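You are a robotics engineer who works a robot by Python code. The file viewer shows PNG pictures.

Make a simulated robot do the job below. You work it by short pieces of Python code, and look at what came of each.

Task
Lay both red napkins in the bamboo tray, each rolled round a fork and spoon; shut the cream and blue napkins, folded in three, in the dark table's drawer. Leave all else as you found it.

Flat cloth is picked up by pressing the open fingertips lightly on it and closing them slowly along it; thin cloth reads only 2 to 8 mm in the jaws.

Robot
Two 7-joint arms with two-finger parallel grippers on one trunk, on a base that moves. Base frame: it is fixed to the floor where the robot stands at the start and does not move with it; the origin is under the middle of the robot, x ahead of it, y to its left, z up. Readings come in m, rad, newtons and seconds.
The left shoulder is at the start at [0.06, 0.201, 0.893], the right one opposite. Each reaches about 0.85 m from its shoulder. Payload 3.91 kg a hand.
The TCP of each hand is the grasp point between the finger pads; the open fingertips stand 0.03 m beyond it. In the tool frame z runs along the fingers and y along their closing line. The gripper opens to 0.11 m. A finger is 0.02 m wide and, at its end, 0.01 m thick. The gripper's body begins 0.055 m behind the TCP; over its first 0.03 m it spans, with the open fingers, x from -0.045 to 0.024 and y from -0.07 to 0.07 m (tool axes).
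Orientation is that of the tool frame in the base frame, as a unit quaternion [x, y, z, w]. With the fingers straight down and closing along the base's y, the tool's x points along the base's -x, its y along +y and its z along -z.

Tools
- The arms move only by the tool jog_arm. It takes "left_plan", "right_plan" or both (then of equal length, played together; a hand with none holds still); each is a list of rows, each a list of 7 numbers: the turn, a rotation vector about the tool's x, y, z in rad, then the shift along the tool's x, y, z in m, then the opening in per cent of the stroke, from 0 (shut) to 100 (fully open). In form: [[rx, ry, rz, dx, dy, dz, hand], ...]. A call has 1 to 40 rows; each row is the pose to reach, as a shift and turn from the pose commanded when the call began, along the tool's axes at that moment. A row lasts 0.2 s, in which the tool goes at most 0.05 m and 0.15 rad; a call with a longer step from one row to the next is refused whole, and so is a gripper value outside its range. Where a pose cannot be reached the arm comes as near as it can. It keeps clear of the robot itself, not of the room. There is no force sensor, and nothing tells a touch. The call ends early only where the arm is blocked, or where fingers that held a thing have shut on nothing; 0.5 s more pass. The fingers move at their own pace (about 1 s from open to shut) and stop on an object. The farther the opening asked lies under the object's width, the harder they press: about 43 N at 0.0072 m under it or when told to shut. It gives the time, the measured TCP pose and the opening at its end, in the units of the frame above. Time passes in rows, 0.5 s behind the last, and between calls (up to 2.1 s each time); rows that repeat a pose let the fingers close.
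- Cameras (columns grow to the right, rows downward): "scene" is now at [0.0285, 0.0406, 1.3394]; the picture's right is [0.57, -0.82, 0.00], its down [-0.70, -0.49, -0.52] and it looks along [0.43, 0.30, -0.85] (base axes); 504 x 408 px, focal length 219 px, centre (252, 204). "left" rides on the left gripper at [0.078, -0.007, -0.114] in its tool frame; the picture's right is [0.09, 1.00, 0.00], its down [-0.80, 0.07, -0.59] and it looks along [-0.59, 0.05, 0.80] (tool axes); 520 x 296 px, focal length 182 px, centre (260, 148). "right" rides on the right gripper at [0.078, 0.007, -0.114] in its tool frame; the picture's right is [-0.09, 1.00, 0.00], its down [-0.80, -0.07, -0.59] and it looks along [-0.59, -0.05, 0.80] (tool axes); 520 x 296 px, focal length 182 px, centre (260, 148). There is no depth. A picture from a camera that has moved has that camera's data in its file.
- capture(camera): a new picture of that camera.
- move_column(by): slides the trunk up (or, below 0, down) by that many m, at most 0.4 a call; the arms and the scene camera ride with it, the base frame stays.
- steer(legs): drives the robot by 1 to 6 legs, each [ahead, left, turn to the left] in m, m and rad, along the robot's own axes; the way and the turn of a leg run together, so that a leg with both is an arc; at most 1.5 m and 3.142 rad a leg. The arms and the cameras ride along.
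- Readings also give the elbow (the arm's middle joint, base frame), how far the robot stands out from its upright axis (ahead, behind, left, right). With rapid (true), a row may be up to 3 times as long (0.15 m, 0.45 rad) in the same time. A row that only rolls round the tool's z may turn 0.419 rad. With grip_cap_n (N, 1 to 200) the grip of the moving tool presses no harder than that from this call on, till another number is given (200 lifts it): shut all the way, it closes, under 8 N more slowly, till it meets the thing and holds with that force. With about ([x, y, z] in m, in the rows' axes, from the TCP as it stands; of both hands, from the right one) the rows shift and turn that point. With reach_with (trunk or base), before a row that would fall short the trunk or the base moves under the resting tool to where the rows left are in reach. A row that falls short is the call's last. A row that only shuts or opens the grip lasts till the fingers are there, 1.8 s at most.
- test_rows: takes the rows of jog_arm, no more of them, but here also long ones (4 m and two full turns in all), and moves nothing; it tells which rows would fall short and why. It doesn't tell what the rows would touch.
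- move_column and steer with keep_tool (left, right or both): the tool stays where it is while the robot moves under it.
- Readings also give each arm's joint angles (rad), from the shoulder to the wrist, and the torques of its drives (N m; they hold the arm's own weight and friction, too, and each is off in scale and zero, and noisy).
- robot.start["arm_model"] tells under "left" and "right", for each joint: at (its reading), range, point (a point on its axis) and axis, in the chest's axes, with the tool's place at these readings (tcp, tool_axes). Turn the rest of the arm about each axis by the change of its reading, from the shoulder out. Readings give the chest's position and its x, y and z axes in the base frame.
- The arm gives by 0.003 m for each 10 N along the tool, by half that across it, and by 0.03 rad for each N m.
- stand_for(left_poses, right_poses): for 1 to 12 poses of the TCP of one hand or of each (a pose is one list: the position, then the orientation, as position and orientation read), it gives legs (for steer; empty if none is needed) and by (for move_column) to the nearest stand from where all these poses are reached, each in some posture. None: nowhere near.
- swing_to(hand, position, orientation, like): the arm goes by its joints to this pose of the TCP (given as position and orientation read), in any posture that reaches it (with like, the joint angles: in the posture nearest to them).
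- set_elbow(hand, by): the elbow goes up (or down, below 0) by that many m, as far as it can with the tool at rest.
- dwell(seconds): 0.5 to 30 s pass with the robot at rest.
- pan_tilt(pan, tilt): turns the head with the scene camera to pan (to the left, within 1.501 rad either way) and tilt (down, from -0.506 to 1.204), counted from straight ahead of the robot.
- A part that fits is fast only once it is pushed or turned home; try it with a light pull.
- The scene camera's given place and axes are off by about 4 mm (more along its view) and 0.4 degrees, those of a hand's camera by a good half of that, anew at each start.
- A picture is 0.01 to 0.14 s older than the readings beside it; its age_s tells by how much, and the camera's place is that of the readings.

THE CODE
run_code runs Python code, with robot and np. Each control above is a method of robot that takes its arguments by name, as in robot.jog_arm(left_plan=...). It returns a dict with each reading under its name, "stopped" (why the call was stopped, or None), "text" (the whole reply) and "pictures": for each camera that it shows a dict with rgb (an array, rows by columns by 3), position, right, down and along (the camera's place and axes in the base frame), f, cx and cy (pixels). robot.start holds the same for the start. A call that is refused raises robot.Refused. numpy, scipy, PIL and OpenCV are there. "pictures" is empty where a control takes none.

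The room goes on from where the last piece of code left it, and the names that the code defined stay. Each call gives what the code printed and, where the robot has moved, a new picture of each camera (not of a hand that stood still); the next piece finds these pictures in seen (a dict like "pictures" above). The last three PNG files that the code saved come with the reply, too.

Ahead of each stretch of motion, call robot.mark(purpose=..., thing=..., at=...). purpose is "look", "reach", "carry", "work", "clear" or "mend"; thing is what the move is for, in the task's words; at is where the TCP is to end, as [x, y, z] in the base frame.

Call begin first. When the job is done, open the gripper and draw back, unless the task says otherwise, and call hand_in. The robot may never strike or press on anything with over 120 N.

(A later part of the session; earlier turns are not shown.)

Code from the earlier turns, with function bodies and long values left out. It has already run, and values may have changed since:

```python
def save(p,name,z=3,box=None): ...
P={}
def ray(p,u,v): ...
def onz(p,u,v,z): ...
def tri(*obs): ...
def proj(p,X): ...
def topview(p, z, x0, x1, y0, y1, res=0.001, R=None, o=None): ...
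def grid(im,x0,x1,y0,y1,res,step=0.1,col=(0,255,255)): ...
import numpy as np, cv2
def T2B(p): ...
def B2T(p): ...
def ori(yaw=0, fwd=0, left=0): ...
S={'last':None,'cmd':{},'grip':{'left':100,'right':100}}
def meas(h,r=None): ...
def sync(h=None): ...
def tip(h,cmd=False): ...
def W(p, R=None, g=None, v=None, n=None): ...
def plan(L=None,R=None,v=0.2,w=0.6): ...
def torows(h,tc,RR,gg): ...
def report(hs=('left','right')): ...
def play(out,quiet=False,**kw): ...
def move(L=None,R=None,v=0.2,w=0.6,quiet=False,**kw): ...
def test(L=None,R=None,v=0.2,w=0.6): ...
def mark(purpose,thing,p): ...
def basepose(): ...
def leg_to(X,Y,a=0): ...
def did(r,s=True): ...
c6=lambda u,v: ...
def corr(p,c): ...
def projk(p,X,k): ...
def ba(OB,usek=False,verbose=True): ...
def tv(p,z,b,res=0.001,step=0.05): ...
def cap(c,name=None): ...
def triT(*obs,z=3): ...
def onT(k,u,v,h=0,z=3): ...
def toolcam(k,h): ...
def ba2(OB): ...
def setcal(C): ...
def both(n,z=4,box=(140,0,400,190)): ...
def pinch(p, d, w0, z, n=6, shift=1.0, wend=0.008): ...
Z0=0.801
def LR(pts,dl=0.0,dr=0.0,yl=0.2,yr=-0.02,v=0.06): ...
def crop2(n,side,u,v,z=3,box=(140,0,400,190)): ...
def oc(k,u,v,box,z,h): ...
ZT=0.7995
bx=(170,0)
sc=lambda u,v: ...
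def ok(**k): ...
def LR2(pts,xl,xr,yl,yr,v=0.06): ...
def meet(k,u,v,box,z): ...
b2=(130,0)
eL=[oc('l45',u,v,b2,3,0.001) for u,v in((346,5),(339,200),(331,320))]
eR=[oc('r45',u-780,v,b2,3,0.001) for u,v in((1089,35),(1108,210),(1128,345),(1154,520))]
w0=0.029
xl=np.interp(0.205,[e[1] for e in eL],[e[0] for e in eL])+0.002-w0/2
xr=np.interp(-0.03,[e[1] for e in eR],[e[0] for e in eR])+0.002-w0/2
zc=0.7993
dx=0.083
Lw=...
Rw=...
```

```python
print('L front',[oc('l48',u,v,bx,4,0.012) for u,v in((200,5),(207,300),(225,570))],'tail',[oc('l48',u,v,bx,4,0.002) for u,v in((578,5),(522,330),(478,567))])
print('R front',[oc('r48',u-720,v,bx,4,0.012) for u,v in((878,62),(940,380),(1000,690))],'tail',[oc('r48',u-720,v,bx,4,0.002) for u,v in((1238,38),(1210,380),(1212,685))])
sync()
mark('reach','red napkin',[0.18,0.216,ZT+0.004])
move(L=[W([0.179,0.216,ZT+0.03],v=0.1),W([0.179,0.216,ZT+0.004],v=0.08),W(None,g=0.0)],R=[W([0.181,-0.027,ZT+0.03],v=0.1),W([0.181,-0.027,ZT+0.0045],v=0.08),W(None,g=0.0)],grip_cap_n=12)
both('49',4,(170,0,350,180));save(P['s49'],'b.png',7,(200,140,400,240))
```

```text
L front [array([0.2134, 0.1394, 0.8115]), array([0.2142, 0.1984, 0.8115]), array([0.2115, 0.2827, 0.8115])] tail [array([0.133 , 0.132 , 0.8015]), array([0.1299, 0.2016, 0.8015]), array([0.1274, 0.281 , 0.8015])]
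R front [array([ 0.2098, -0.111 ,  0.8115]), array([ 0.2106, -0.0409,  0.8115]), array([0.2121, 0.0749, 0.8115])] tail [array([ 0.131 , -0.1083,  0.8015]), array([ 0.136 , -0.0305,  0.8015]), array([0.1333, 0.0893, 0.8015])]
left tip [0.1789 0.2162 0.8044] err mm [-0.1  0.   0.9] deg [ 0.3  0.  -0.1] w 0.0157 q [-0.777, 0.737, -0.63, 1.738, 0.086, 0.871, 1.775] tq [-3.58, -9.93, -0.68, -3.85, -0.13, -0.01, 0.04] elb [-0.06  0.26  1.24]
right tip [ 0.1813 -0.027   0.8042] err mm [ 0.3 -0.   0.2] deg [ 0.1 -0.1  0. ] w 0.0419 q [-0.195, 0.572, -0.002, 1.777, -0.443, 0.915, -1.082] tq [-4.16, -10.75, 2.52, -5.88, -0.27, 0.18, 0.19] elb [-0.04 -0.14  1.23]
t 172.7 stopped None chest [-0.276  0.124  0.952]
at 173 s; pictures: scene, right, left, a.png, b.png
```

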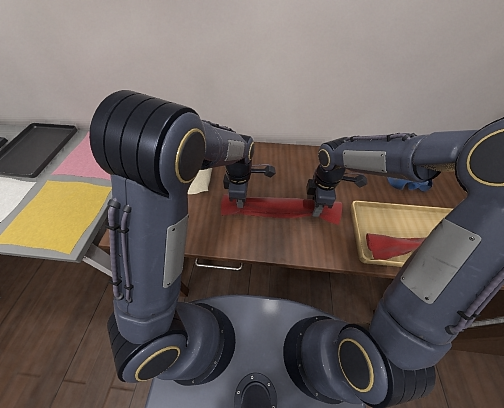

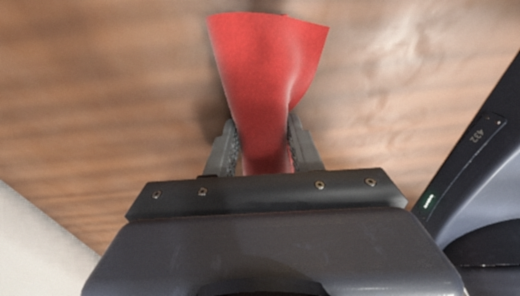

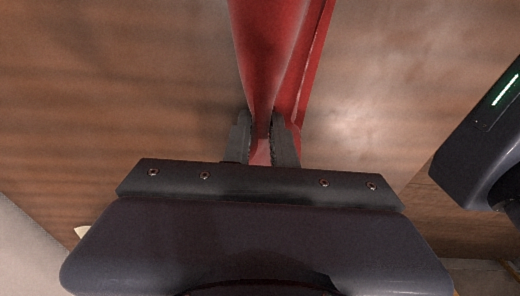

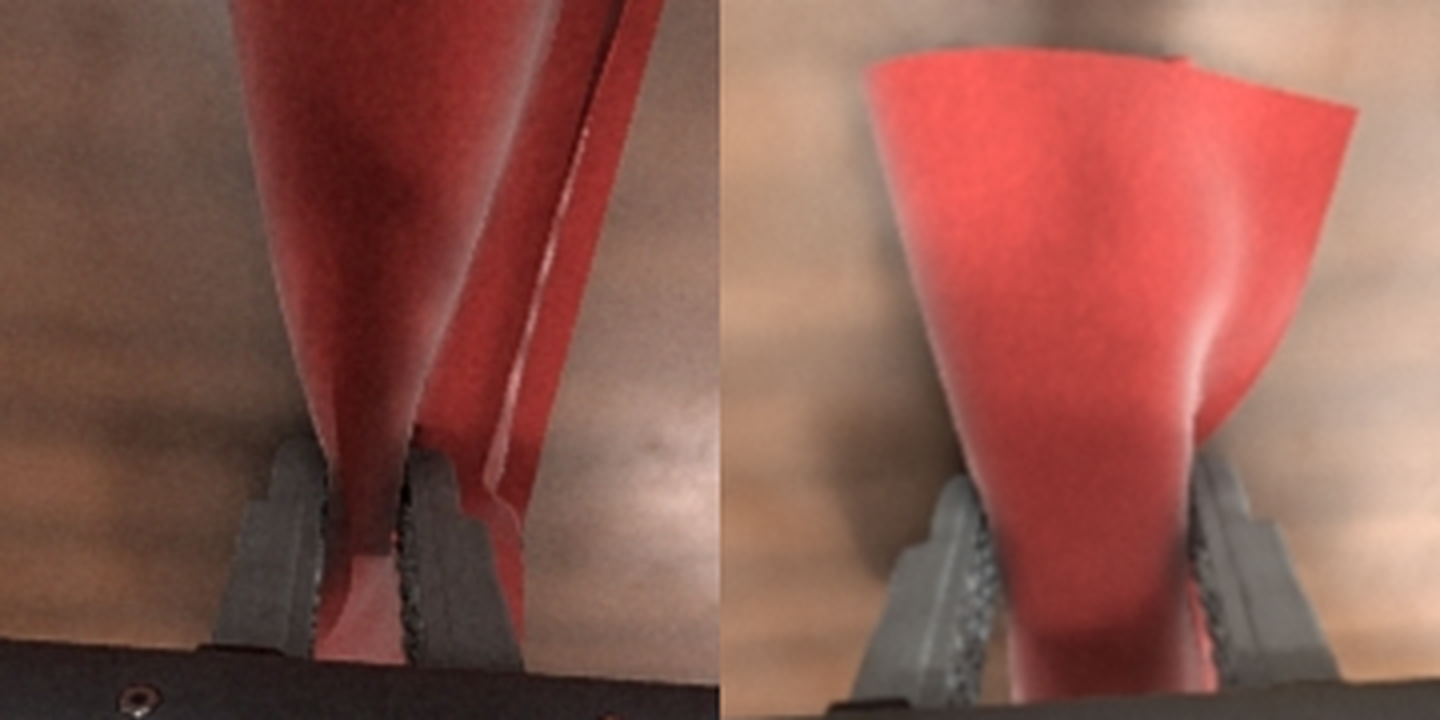

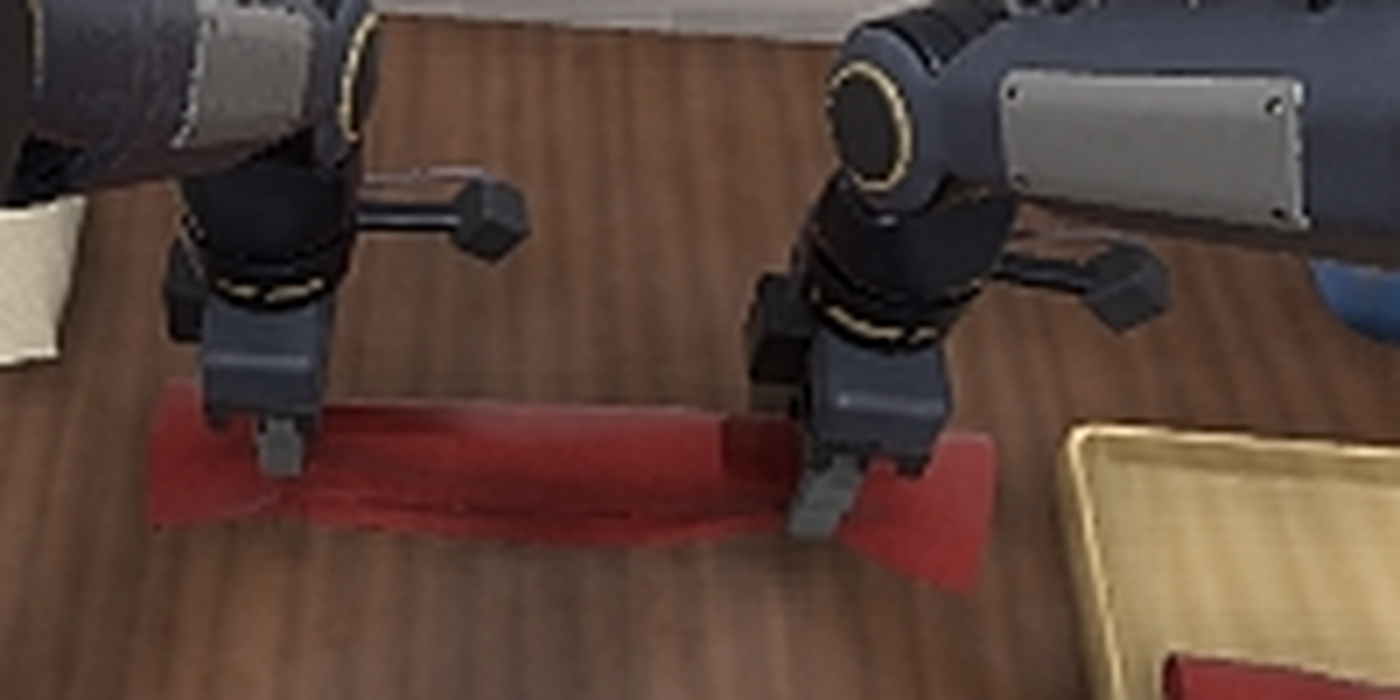

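```python
mark('carry','red napkin',[0.19,0.216,ZT+0.075])
move(L=[W([0.18,0.2165,ZT+0.03],v=0.07),W([0.2,0.2165,ZT+0.078],v=0.1)],R=[W([0.181,-0.0275,ZT+0.031],v=0.07),W([0.201,-0.0275,ZT+0.079],v=0.1)])
both('50',4,(170,0,350,180));save(P['s50'],'b.png',7,(200,140,400,240))
```

```text
left tip [0.2004 0.2168 0.8779] err mm [0.5 0.2 0.4] deg [ 0.3  0.2 -0.2] w 0.0157 q [-0.808, 0.665, -0.66, 1.569, 0.052, 1.11, 1.787] tq [-4.27, -10.21, -0.83, -4.79, -0.27, -0.17, 0.14] elb [-0.07  0.28  1.25]
right tip [ 0.2016 -0.0276  0.8789] err mm [ 0.5 -0.   0.4] deg [-0.  -0.2  0. ] w 0.0419 q [-0.218, 0.501, 0.033, 1.611, -0.394, 1.152, -1.14] tq [-4.55, -10.81, 2.82, -6.5, -0.42, 0.3, 0.13] elb [-0.06 -0.15  1.24]
t 174.3 stopped None chest [-0.275  0.124  0.952]
at 174 s; pictures: scene, right, left, a.png, b.png
```

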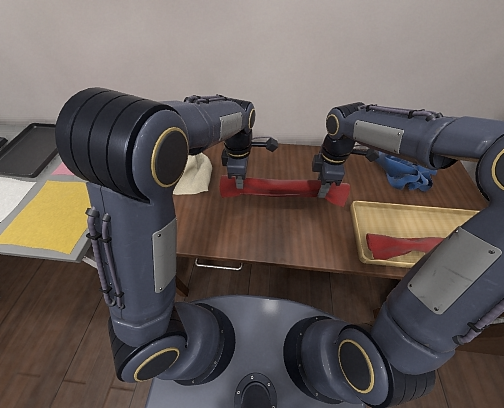

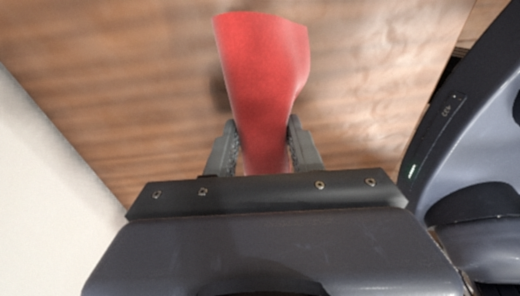

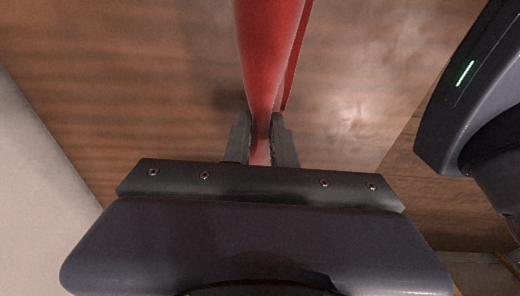

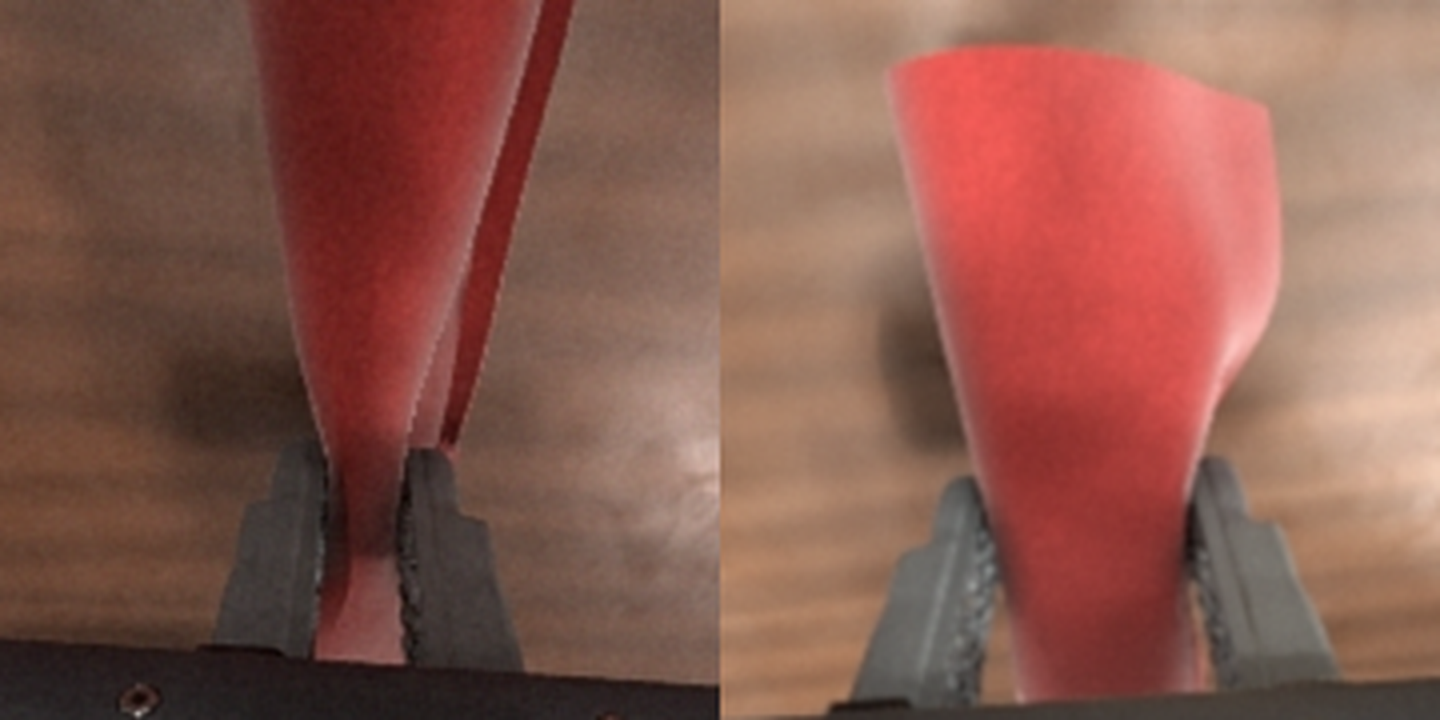

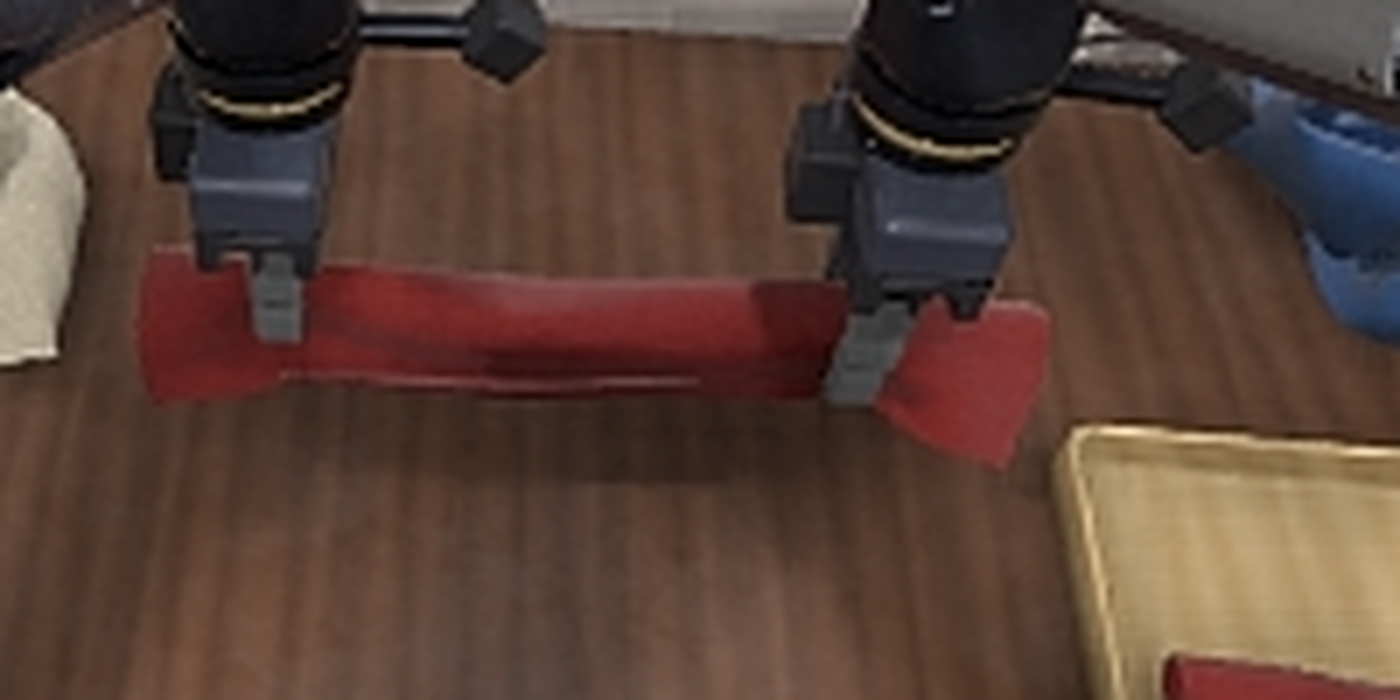

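```python
yl,yr=-0.236,-0.48
mark('carry','red napkin',[0.18,yl,0.862])
did(robot.steer(legs=[leg_to(-0.385,-0.16)]));print(basepose(),S['last']['stopped'],tip('left'),tip('right'))
Lw=[W([0.16,-0.2,0.878],ori(90,22),v=0.15),W([0.183,yl,0.862],ori(90,36),v=0.1)];Rw=[W([0.16,-0.444,0.879],ori(90,22),v=0.15),W([0.183,yr,0.863],ori(90,36),v=0.1)]
if ok(L=Lw+[W([0.158,yl,0.826]),W([0.138,yl,0.811],ori(90,10))],R=Rw+[W([0.158,yr,0.829]),W([0.138,yr,0.812],ori(90,10))]):
    move(L=Lw,R=Rw)
    both('51',3,(130,0,390,180));save(P['s51'],'b.png',7,(220,140,440,290))
```

```text
[-0.3844 -0.1628  0.001 ] None [ 0.0943 -0.0699  0.8774] [ 0.0951 -0.3141  0.8786]
15 rows: every row is in reach
STOPPED time_s: 187.7
left_position: [0.6529, -0.1538, 0.9048]
left_orientation: [0.798, -0.566, 0.12, -0.167]
left_grip_width: 0.0
left_joint angles: [-1.049, 0.883, -0.7, 1.477, 0.023, 0.737, 2.091]
left_joint torques: [-4.63, -12.83, -1.56, -5.14, -0.18, -0.52, 0.05]
left_elbow: [0.293, -0.167, 1.231]
right_position: [0.7338, -0.3843, 0.9046]
right_orientation: [0.798, -0.567, 0.119, -0.167]
right_grip_width: 0.022
right_joint angles: [0.063, 0.363, -0.024, 1.723, -0.466, 0.648, -1.412]
right_joint torques: [-3.48, -10.58, 3.55, -7.07, -0.11, -0.36, 0.14]
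right_elbow: [0.4081, -0.528, 1.246]
left j
left tip [ 0.1627 -0.2058  0.8773] err mm [-14.7  30.2  18.5] deg [-0.2 12.3  0.1] w 0.0 q [-1.049, 0.883, -0.7, 1.477, 0.023, 0.737, 2.091] tq [-4.63, -12.83, -1.56, -5.14, -0.18, -0.52, 0.05] elb [-0.19 -0.1   1.23]
right tip [ 0.1633 -0.4501  0.8771] err mm [-14.1  30.   17.3] deg [-0.  12.3  0. ] w 0.022 q [0.063, 0.363, -0.024, 1.723, -0.466, 0.648, -1.412] tq [-3.48, -10.58, 3.55, -7.07, -0.11, -0.36, 0.14] elb [-0.2  -0.48  1.25]
t 187.7 stopped stopped in row 6 (right hand): the held thing left the tool; the commanded pose is now the measured one chest [-0.382 -0.163  0.952]
Traceback (most recent call last):
  File "code69", line 7, in <module>
    move(L=Lw,R=Rw)
    ~~~~^^^^^^^^^^^
RuntimeError: stopped
at 188 s; pictures: scene, right, left
```

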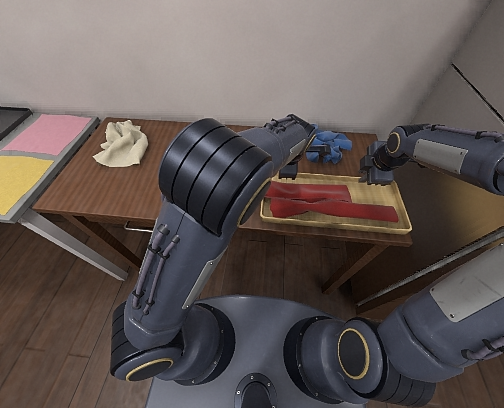

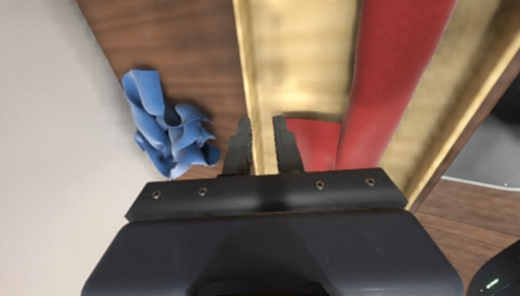

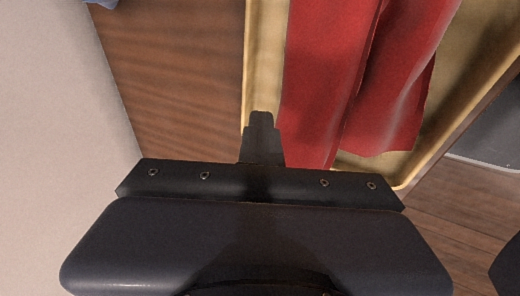

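```python
print(S['last']['text'][560:1500])
both('51',3,(130,0,470,200));save(P['s51'],'b.png',8,(240,150,420,250))
save(P['l51'],'c.png',4,(230,0,520,200))
```

```text
ht_elbow: [0.4081, -0.528, 1.246]
left joints allow a turn about the tool's z of: [5.76, -1.571]
right joints allow a turn about the tool's z of: [5.411, -1.745]
trunk travel left (down, up): [-0.396, 0.194]
robot x, y, heading: [0.1335, -0.289, 0.336]
stands out: [0.57, 0.29, 0.3, 0.39]
chest position: [0.1359, -0.2887, 0.952]
chest axes: [[0.9442, 0.3294, -0.0019], [-0.3294, 0.9442, 0.001], [0.0022, -0.0003, 1.0]]
head pan, tilt: [0.098, 0.951]
stopped in row 6 (right hand): the held thing left the tool; the commanded pose is now the measured one
at 189 s; pictures: b.png, c.png
```

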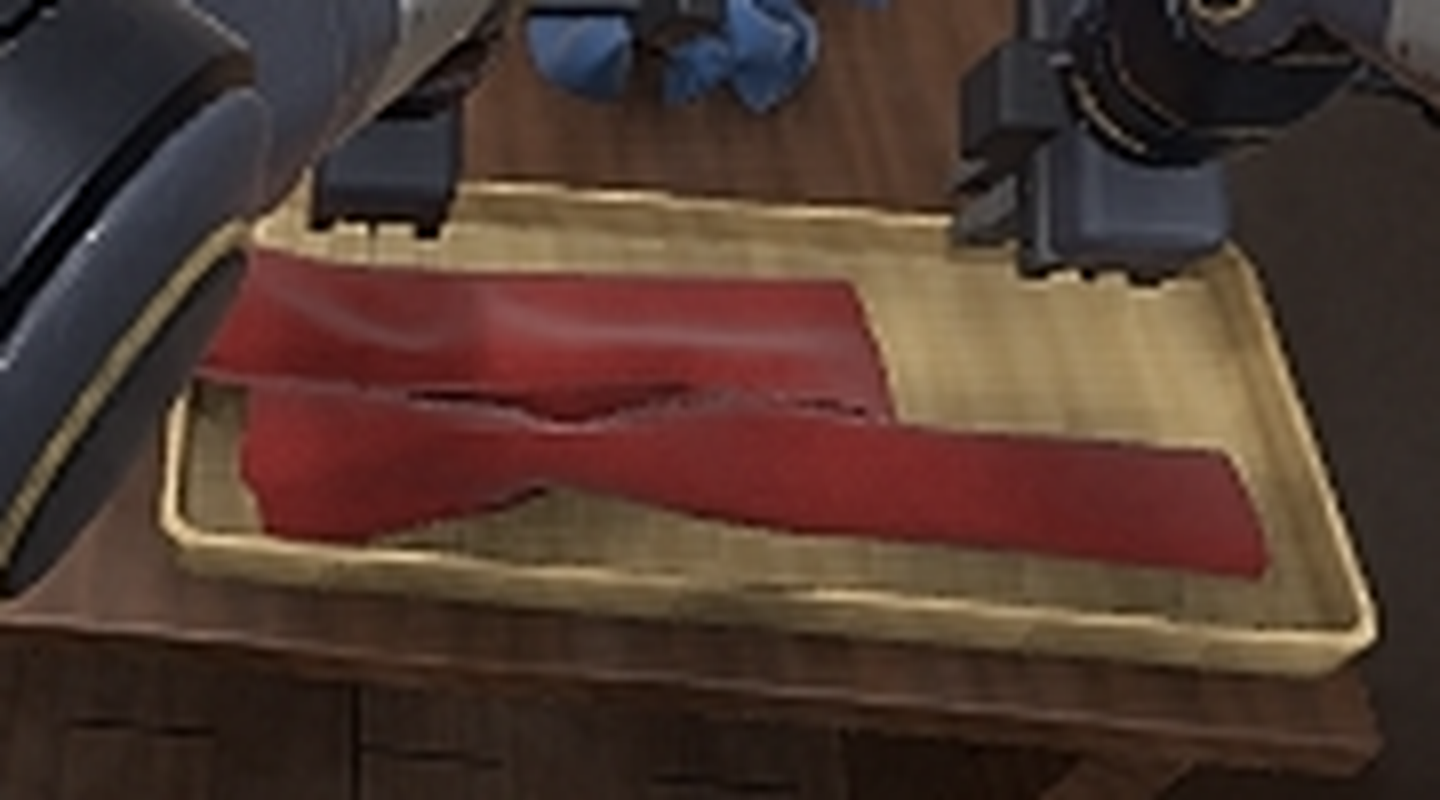

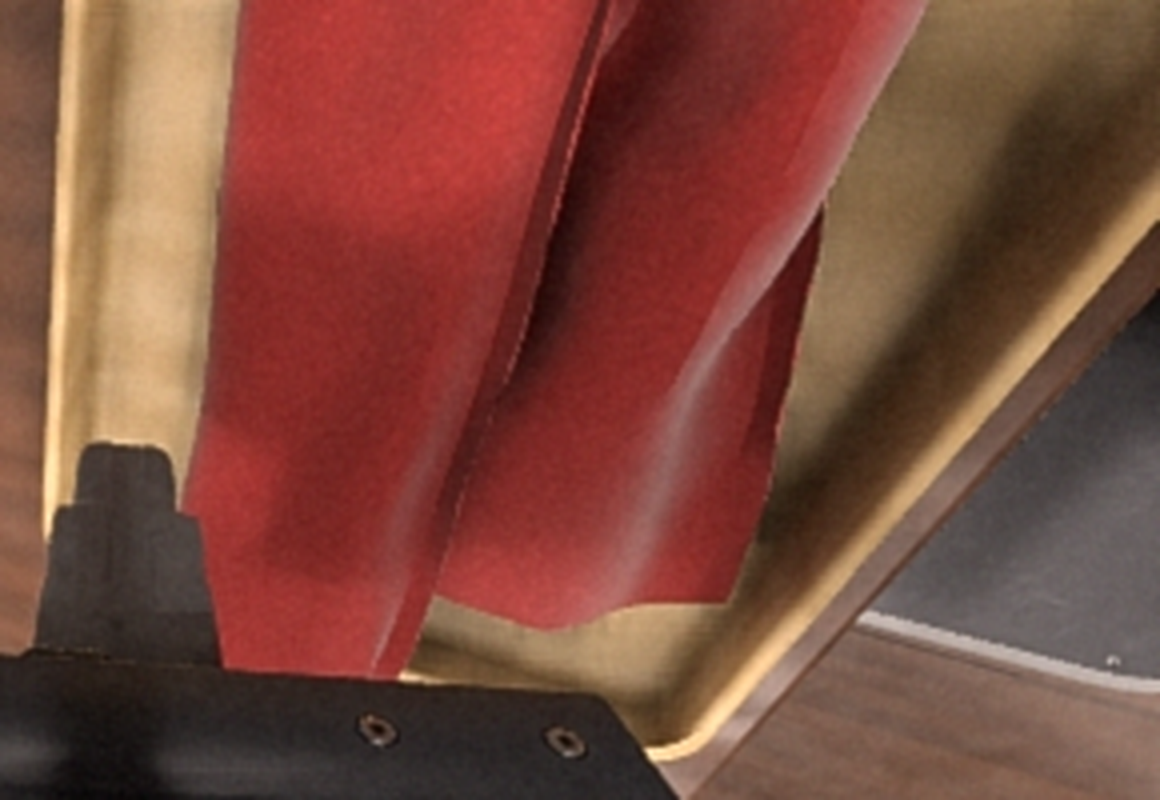

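```python
print('right end',[onT('r51',u,v,h,1) for u,v,h in((287,118,0.015),(341,122,0.006))],[onT('s51',240+u/8,150+v/8,h,1) for u,v,h in((850,283,0.025),(893,418,0.006))])
print('front',[oc('l51',u,v,(230,0),4,0.02) for u,v in((240,5),(215,300),(185,510))],'skirt',[oc('l51',u,v,(230,0),4,0.015) for u,v in((620,5),(520,350),(430,600))])
S['grip']={'left':0,'right':0}
Lw=[W([0.15,-0.14,0.89],ori(90,10),0.05),W([0.14,-0.085,0.885],ori(90,0),0.08)];Rw=[W([0.15,-0.385,0.885],ori(90,10),0.05),W([0.14,-0.335,0.875],ori(90,0),0.066)]
mark('mend','red napkin',[0.14,-0.085,0.885])
move(L=Lw,R=Rw,grip_cap_n=200)
both('52',3,(130,0,390,180));save(P['s52'],'b.png',8,(220,150,420,250))
```

```text
right end [array([ 0.1592, -0.4268,  0.8145]), array([ 0.0986, -0.4246,  0.8055])] [array([ 0.1643, -0.4188,  0.8245]), array([ 0.1091, -0.4346,  0.8055])]
front [array([ 0.1693, -0.2929,  0.8195]), array([ 0.1645, -0.233 ,  0.8195]), array([ 0.1634, -0.1701,  0.8195])] skirt [array([ 0.0971, -0.2979,  0.8145]), array([ 0.0901, -0.2345,  0.8145]), array([ 0.0866, -0.1613,  0.8145])]
left tip [ 0.1398 -0.0841  0.885 ] err mm [-0.3  1.  -0. ] deg [-0.3 -0.2  0.1] w 0.0794 q [-0.726, 0.768, -0.62, 1.361, 0.086, 1.194, 1.773] tq [-5.45, -11.47, 0.0, -5.48, 0.04, -0.02, 0.04] elb [-0.15 -0.02  1.23]
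right tip [ 0.1396 -0.3345  0.8755] err mm [-0.4  0.5  0.5] deg [ 0.  -0.   0.1] w 0.0661 q [-0.155, 0.595, 0.033, 1.44, -0.391, 1.197, -1.229] tq [-5.15, -11.4, 3.08, -7.03, -0.04, 0.1, 0.1] elb [-0.14 -0.43  1.22]
t 190.1 stopped None chest [-0.382 -0.163  0.952]
at 190 s; pictures: scene, right, left, a.png, b.png
```

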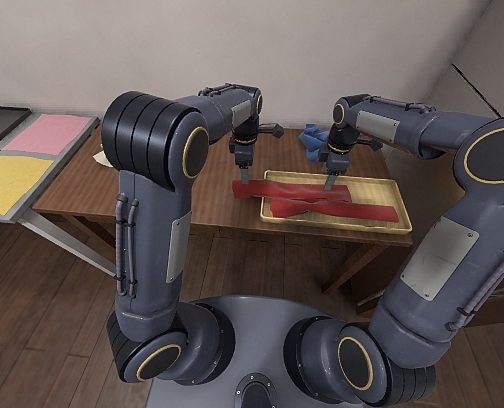

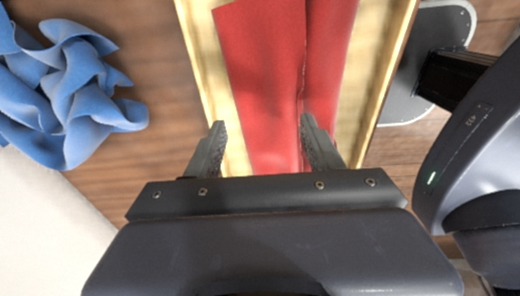

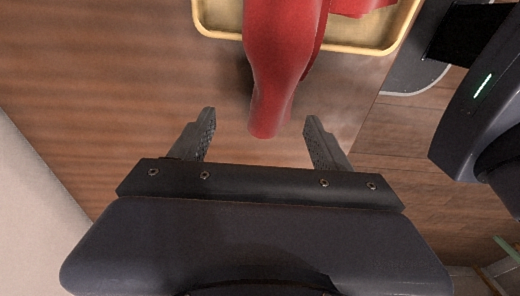

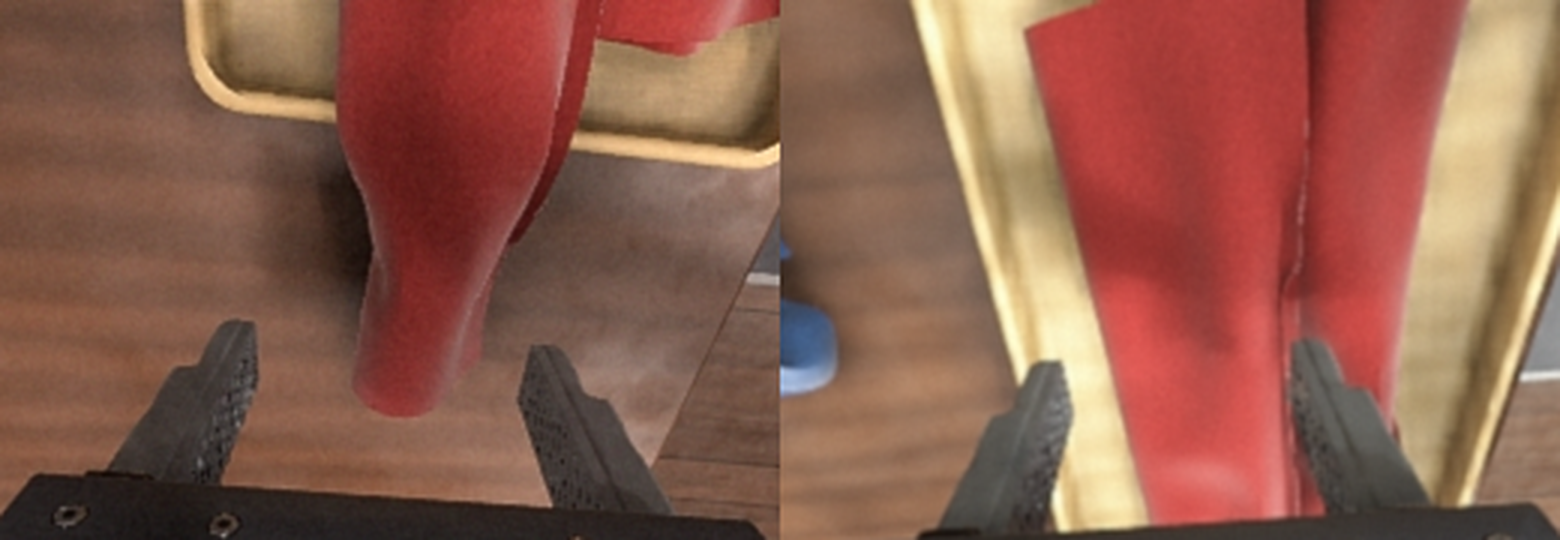

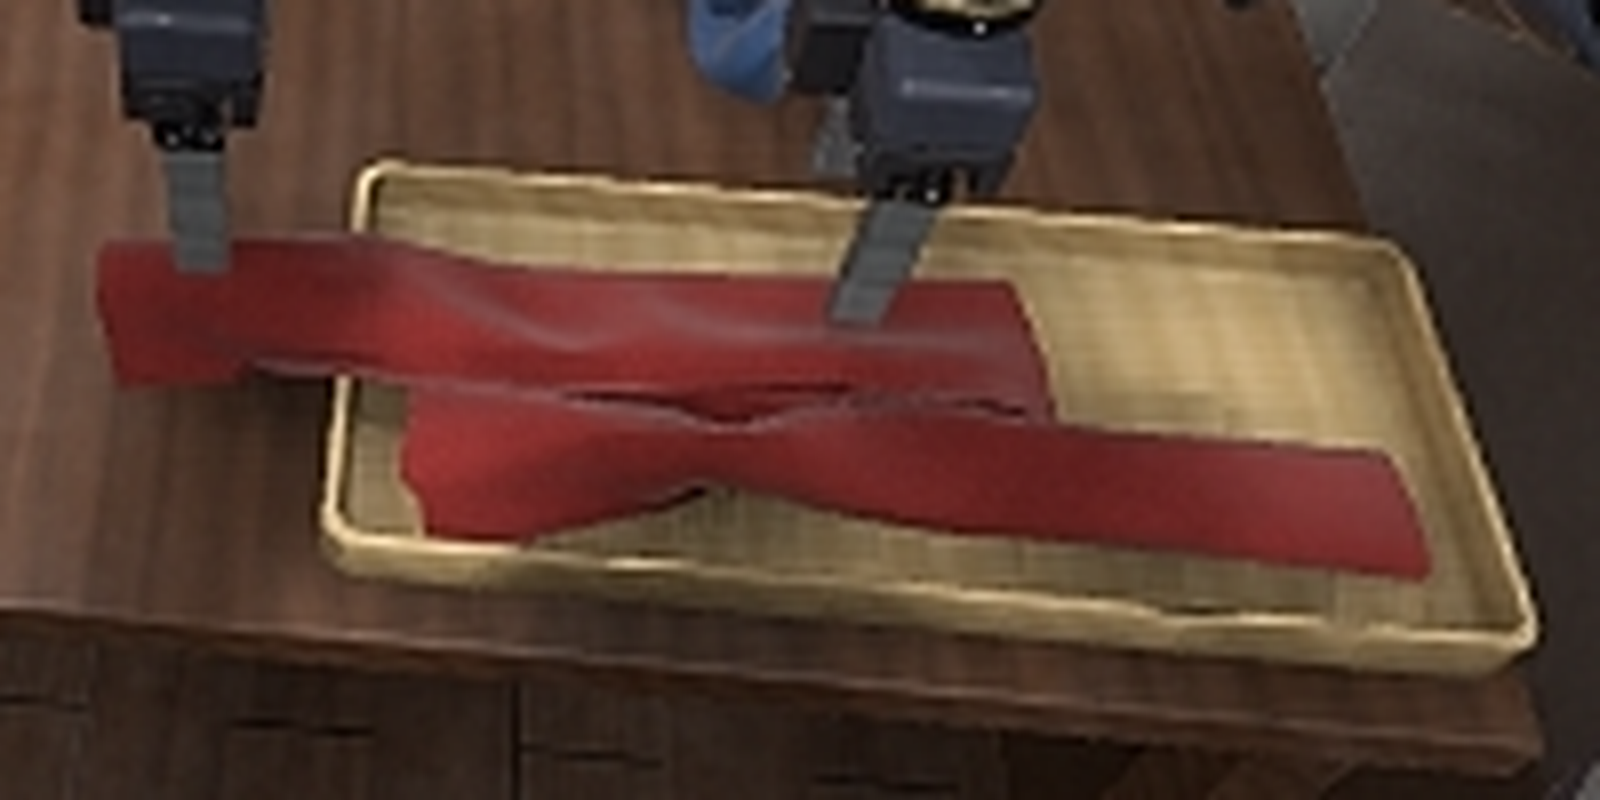

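```python
b2=(130,0)
print('L',[oc('l52',u,v,b2,3,0.035) for u,v in((372,250),(510,230),(355,385),(460,390))])
print('R',[oc('r52',u-780,v,b2,3,h) for u,v,h in((1027,32,0.015),(1085,280,0.016),(1125,430,0.016),(1305,20,0.015),(1295,280,0.015))])
sync()
mark('mend','red napkin',[0.134,-0.095,0.814])
move(L=[W([0.134,-0.095,0.86],v=0.1),W([0.134,-0.095,0.814],v=0.08),W(None,g=0.0)],R=[W([0.142,-0.343,0.845],g=0.062,v=0.1),W([0.142,-0.343,0.8075],v=0.08),W(None,g=0.0)],grip_cap_n=22)
both('53',4,(170,0,350,180));save(P['s53'],'b.png',8,(220,150,420,250))
```

```text
L [array([ 0.1488, -0.1012,  0.8345]), array([ 0.1019, -0.1121,  0.8345]), array([ 0.1522, -0.046 ,  0.8345]), array([ 0.1088, -0.0475,  0.8345])]
R [array([ 0.1765, -0.4214,  0.8145]), array([ 0.1726, -0.3458,  0.8155]), array([ 0.1669, -0.2758,  0.8155]), array([ 0.0939, -0.417 ,  0.8145]), array([ 0.0931, -0.3384,  0.8145])]
left tip [ 0.1332 -0.095   0.8141] err mm [-0.5 -0.2  0.1] deg [ 0.3  0.5 -0.3] w 0.0142 q [-0.7, 0.864, -0.586, 1.456, 0.115, 1.018, 1.77] tq [-4.65, -12.87, -0.89, -5.38, -0.17, -0.33, 0.26] elb [-0.13 -0.04  1.21]
right tip [ 0.1427 -0.3432  0.8087] err mm [ 0.7 -0.1  1.2] deg [-0.2  0.1 -0.3] w 0.0412 q [-0.105, 0.686, 0.009, 1.506, -0.419, 1.031, -1.22] tq [-4.47, -10.16, 2.36, -5.15, -0.31, -0.16, 0.09] elb [-0.11 -0.43  1.21]
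t 194.6 stopped None chest [-0.382 -0.163  0.952]
at 197 s; pictures: scene, right, left, a.png, b.png
```

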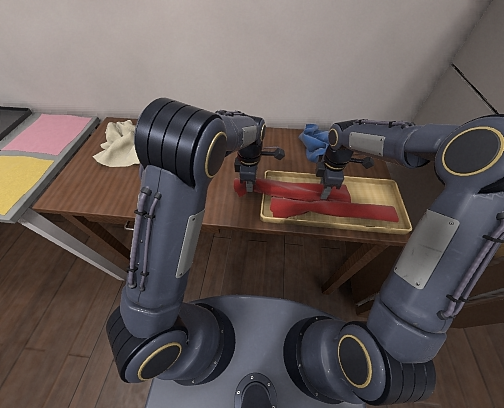

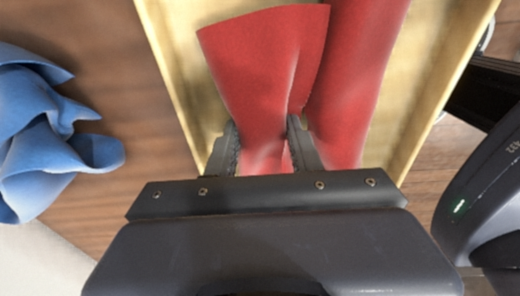

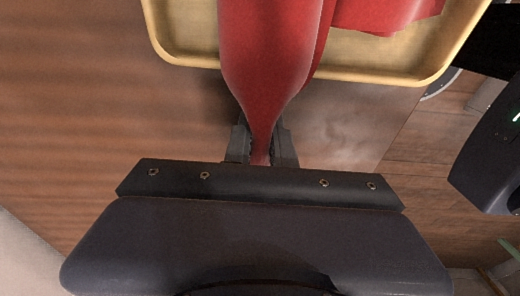

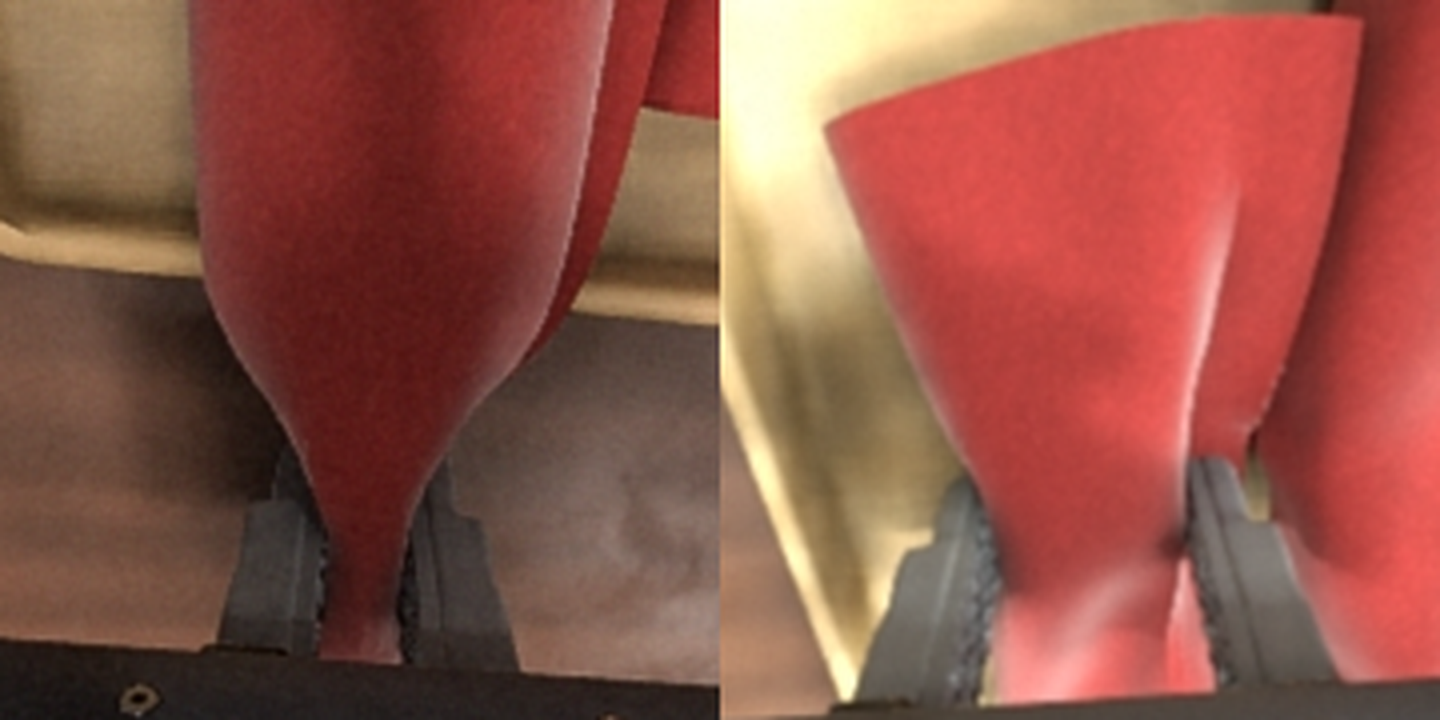

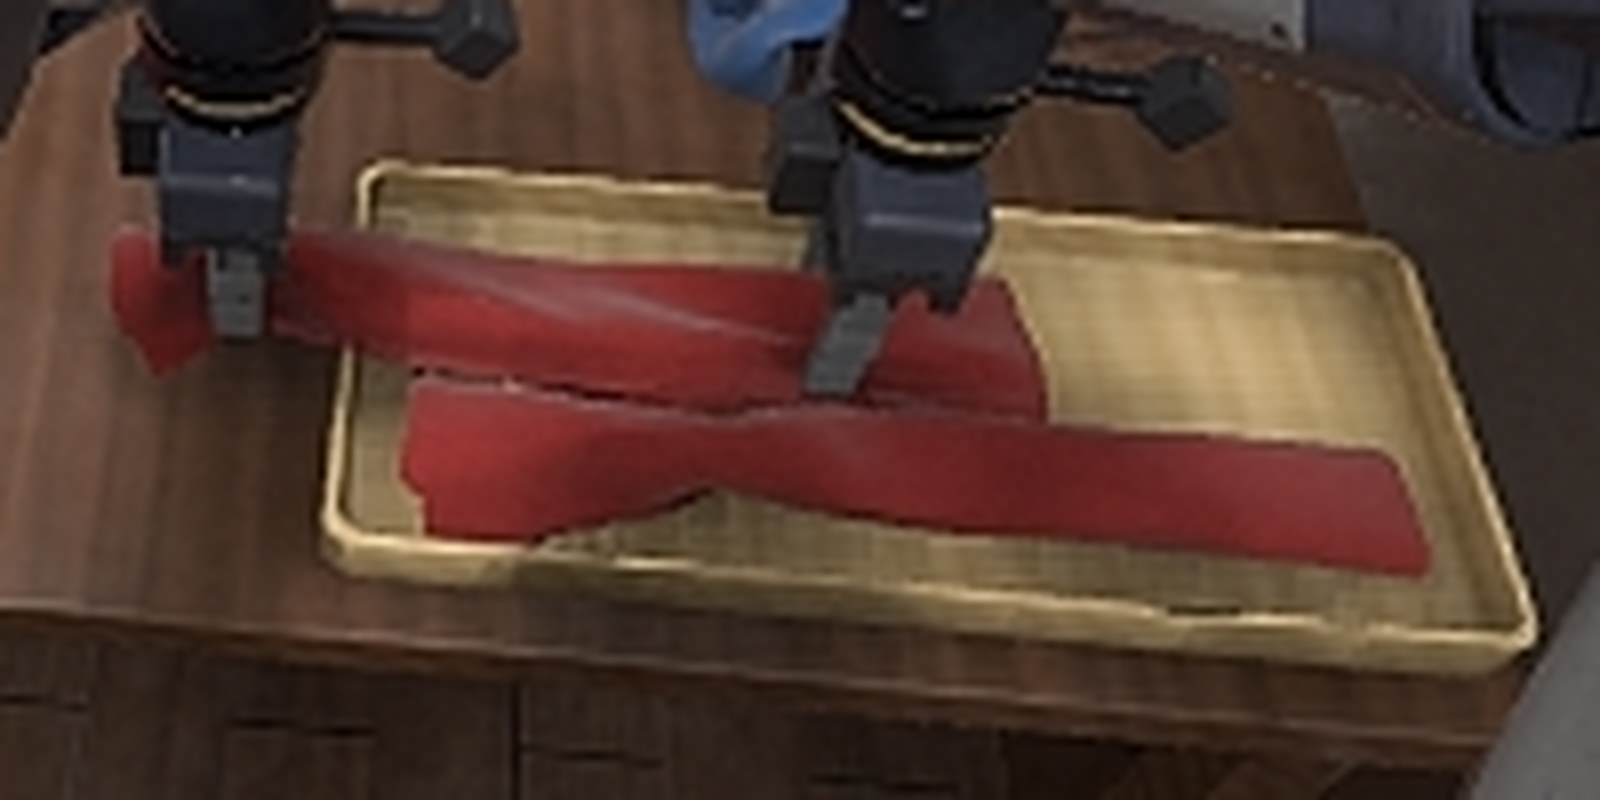

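```python
yl,yr=-0.23,-0.477
mark('carry','red napkin',[0.18,yl,0.858])
Lw=[W([0.138,-0.097,0.838],v=0.07),W([0.15,-0.12,0.86],ori(90,6),v=0.08),W([0.18,yl,0.858],ori(90,35),v=0.11)]
Rw=[W([0.145,-0.344,0.84],v=0.07),W([0.153,-0.367,0.866],ori(90,6),v=0.08),W([0.182,yr,0.864],ori(90,35),v=0.11)]
move(L=Lw,R=Rw)
both('54',3,(130,0,390,180));save(P['s54'],'b.png',8,(240,150,420,250))
```

```text
left tip [ 0.1799 -0.2312  0.8568] err mm [ 0.1 -1.2 -1.1] deg [ 0.2  0.3 -0.2] w 0.0061 q [-1.159, 1.007, -0.792, 1.543, 0.014, 0.48, 2.201] tq [-3.89, -13.81, -2.75, -5.12, -0.16, -0.71, 0.14] elb [-0.21 -0.15  1.21]
right tip [ 0.1823 -0.478   0.8636] err mm [ 0.1 -1.  -0.5] deg [-0.  -0.3  0. ] w 0.041 q [0.166, 0.361, -0.03, 1.82, -0.529, 0.319, -1.424] tq [-3.95, -10.05, 3.35, -7.13, -0.15, -0.63, 0.17] elb [-0.21 -0.49  1.24]
t 200.0 stopped None chest [-0.382 -0.163  0.952]
at 200 s; pictures: scene, right, left, a.png, b.png
```

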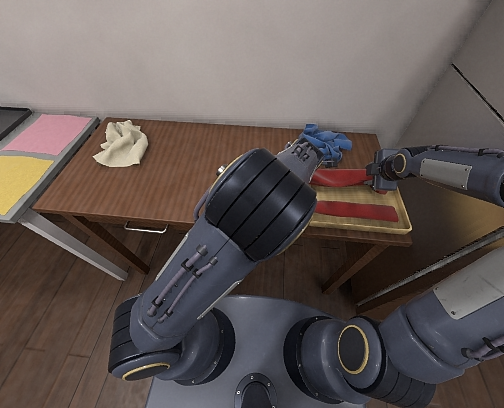

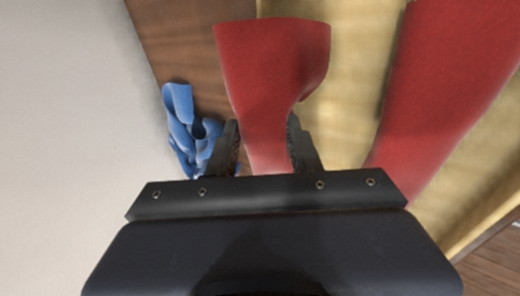

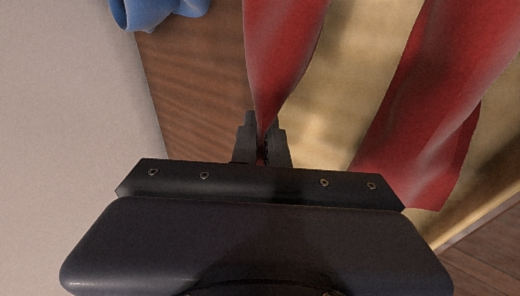

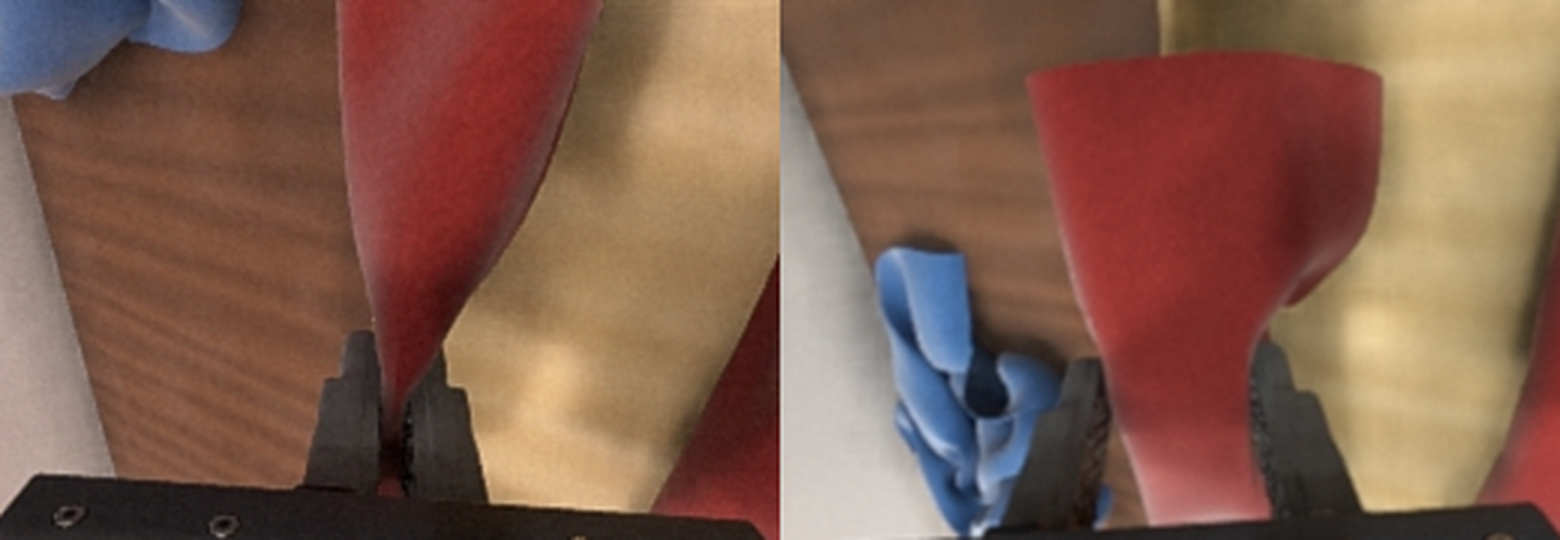

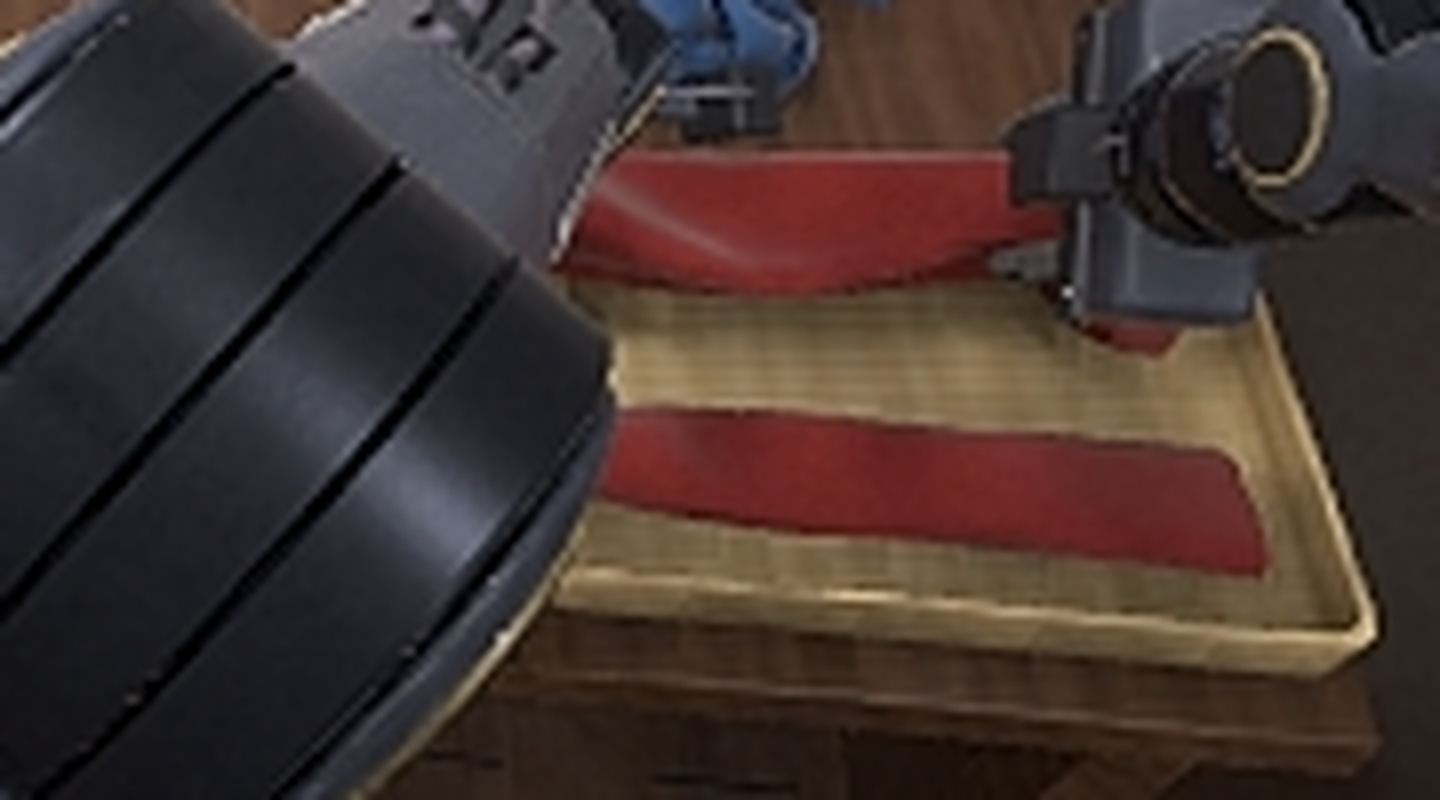

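```python
mark('carry','red napkin',[0.14,yl,0.812])
Lw=[W([0.173,yl,0.84],ori(90,35),v=0.06),W([0.161,yl,0.826],ori(90,32),v=0.04),W([0.149,yl,0.817],ori(90,24),v=0.04),W([0.139,yl,0.8115],ori(90,10),v=0.04)]
Rw=[W([0.175,yr,0.845],ori(90,35),v=0.06),W([0.162,yr,0.831],ori(90,32),v=0.04),W([0.15,yr,0.822],ori(90,24),v=0.04),W([0.139,yr,0.8135],ori(90,10),v=0.04)]
move(L=Lw,R=Rw)
both('55',4,(170,0,350,180));save(P['s55'],'b.png',8,(240,150,420,250))
```

```text
left tip [ 0.1388 -0.2305  0.8131] err mm [-0.1 -0.5  1.6] deg [-0.1  0.1 -0.2] w 0.0061 q [-0.927, 1.018, -0.574, 1.353, 0.12, 0.902, 2.047] tq [-4.7, -12.91, -0.59, -3.69, 0.03, 0.05, 0.02] elb [-0.15 -0.12  1.2 ]
right tip [ 0.1393 -0.4771  0.8137] err mm [ 0.2 -0.2  0.2] deg [ 0.1 -0.2  0.1] w 0.0218 q [0.185, 0.504, 0.014, 1.637, -0.44, 0.801, -1.499] tq [-4.6, -11.57, 2.75, -5.99, -0.22, -0.23, 0.19] elb [-0.16 -0.49  1.22]
t 202.5 stopped None chest [-0.382 -0.163  0.952]
at 204 s; pictures: scene, right, left, a.png, b.png
```

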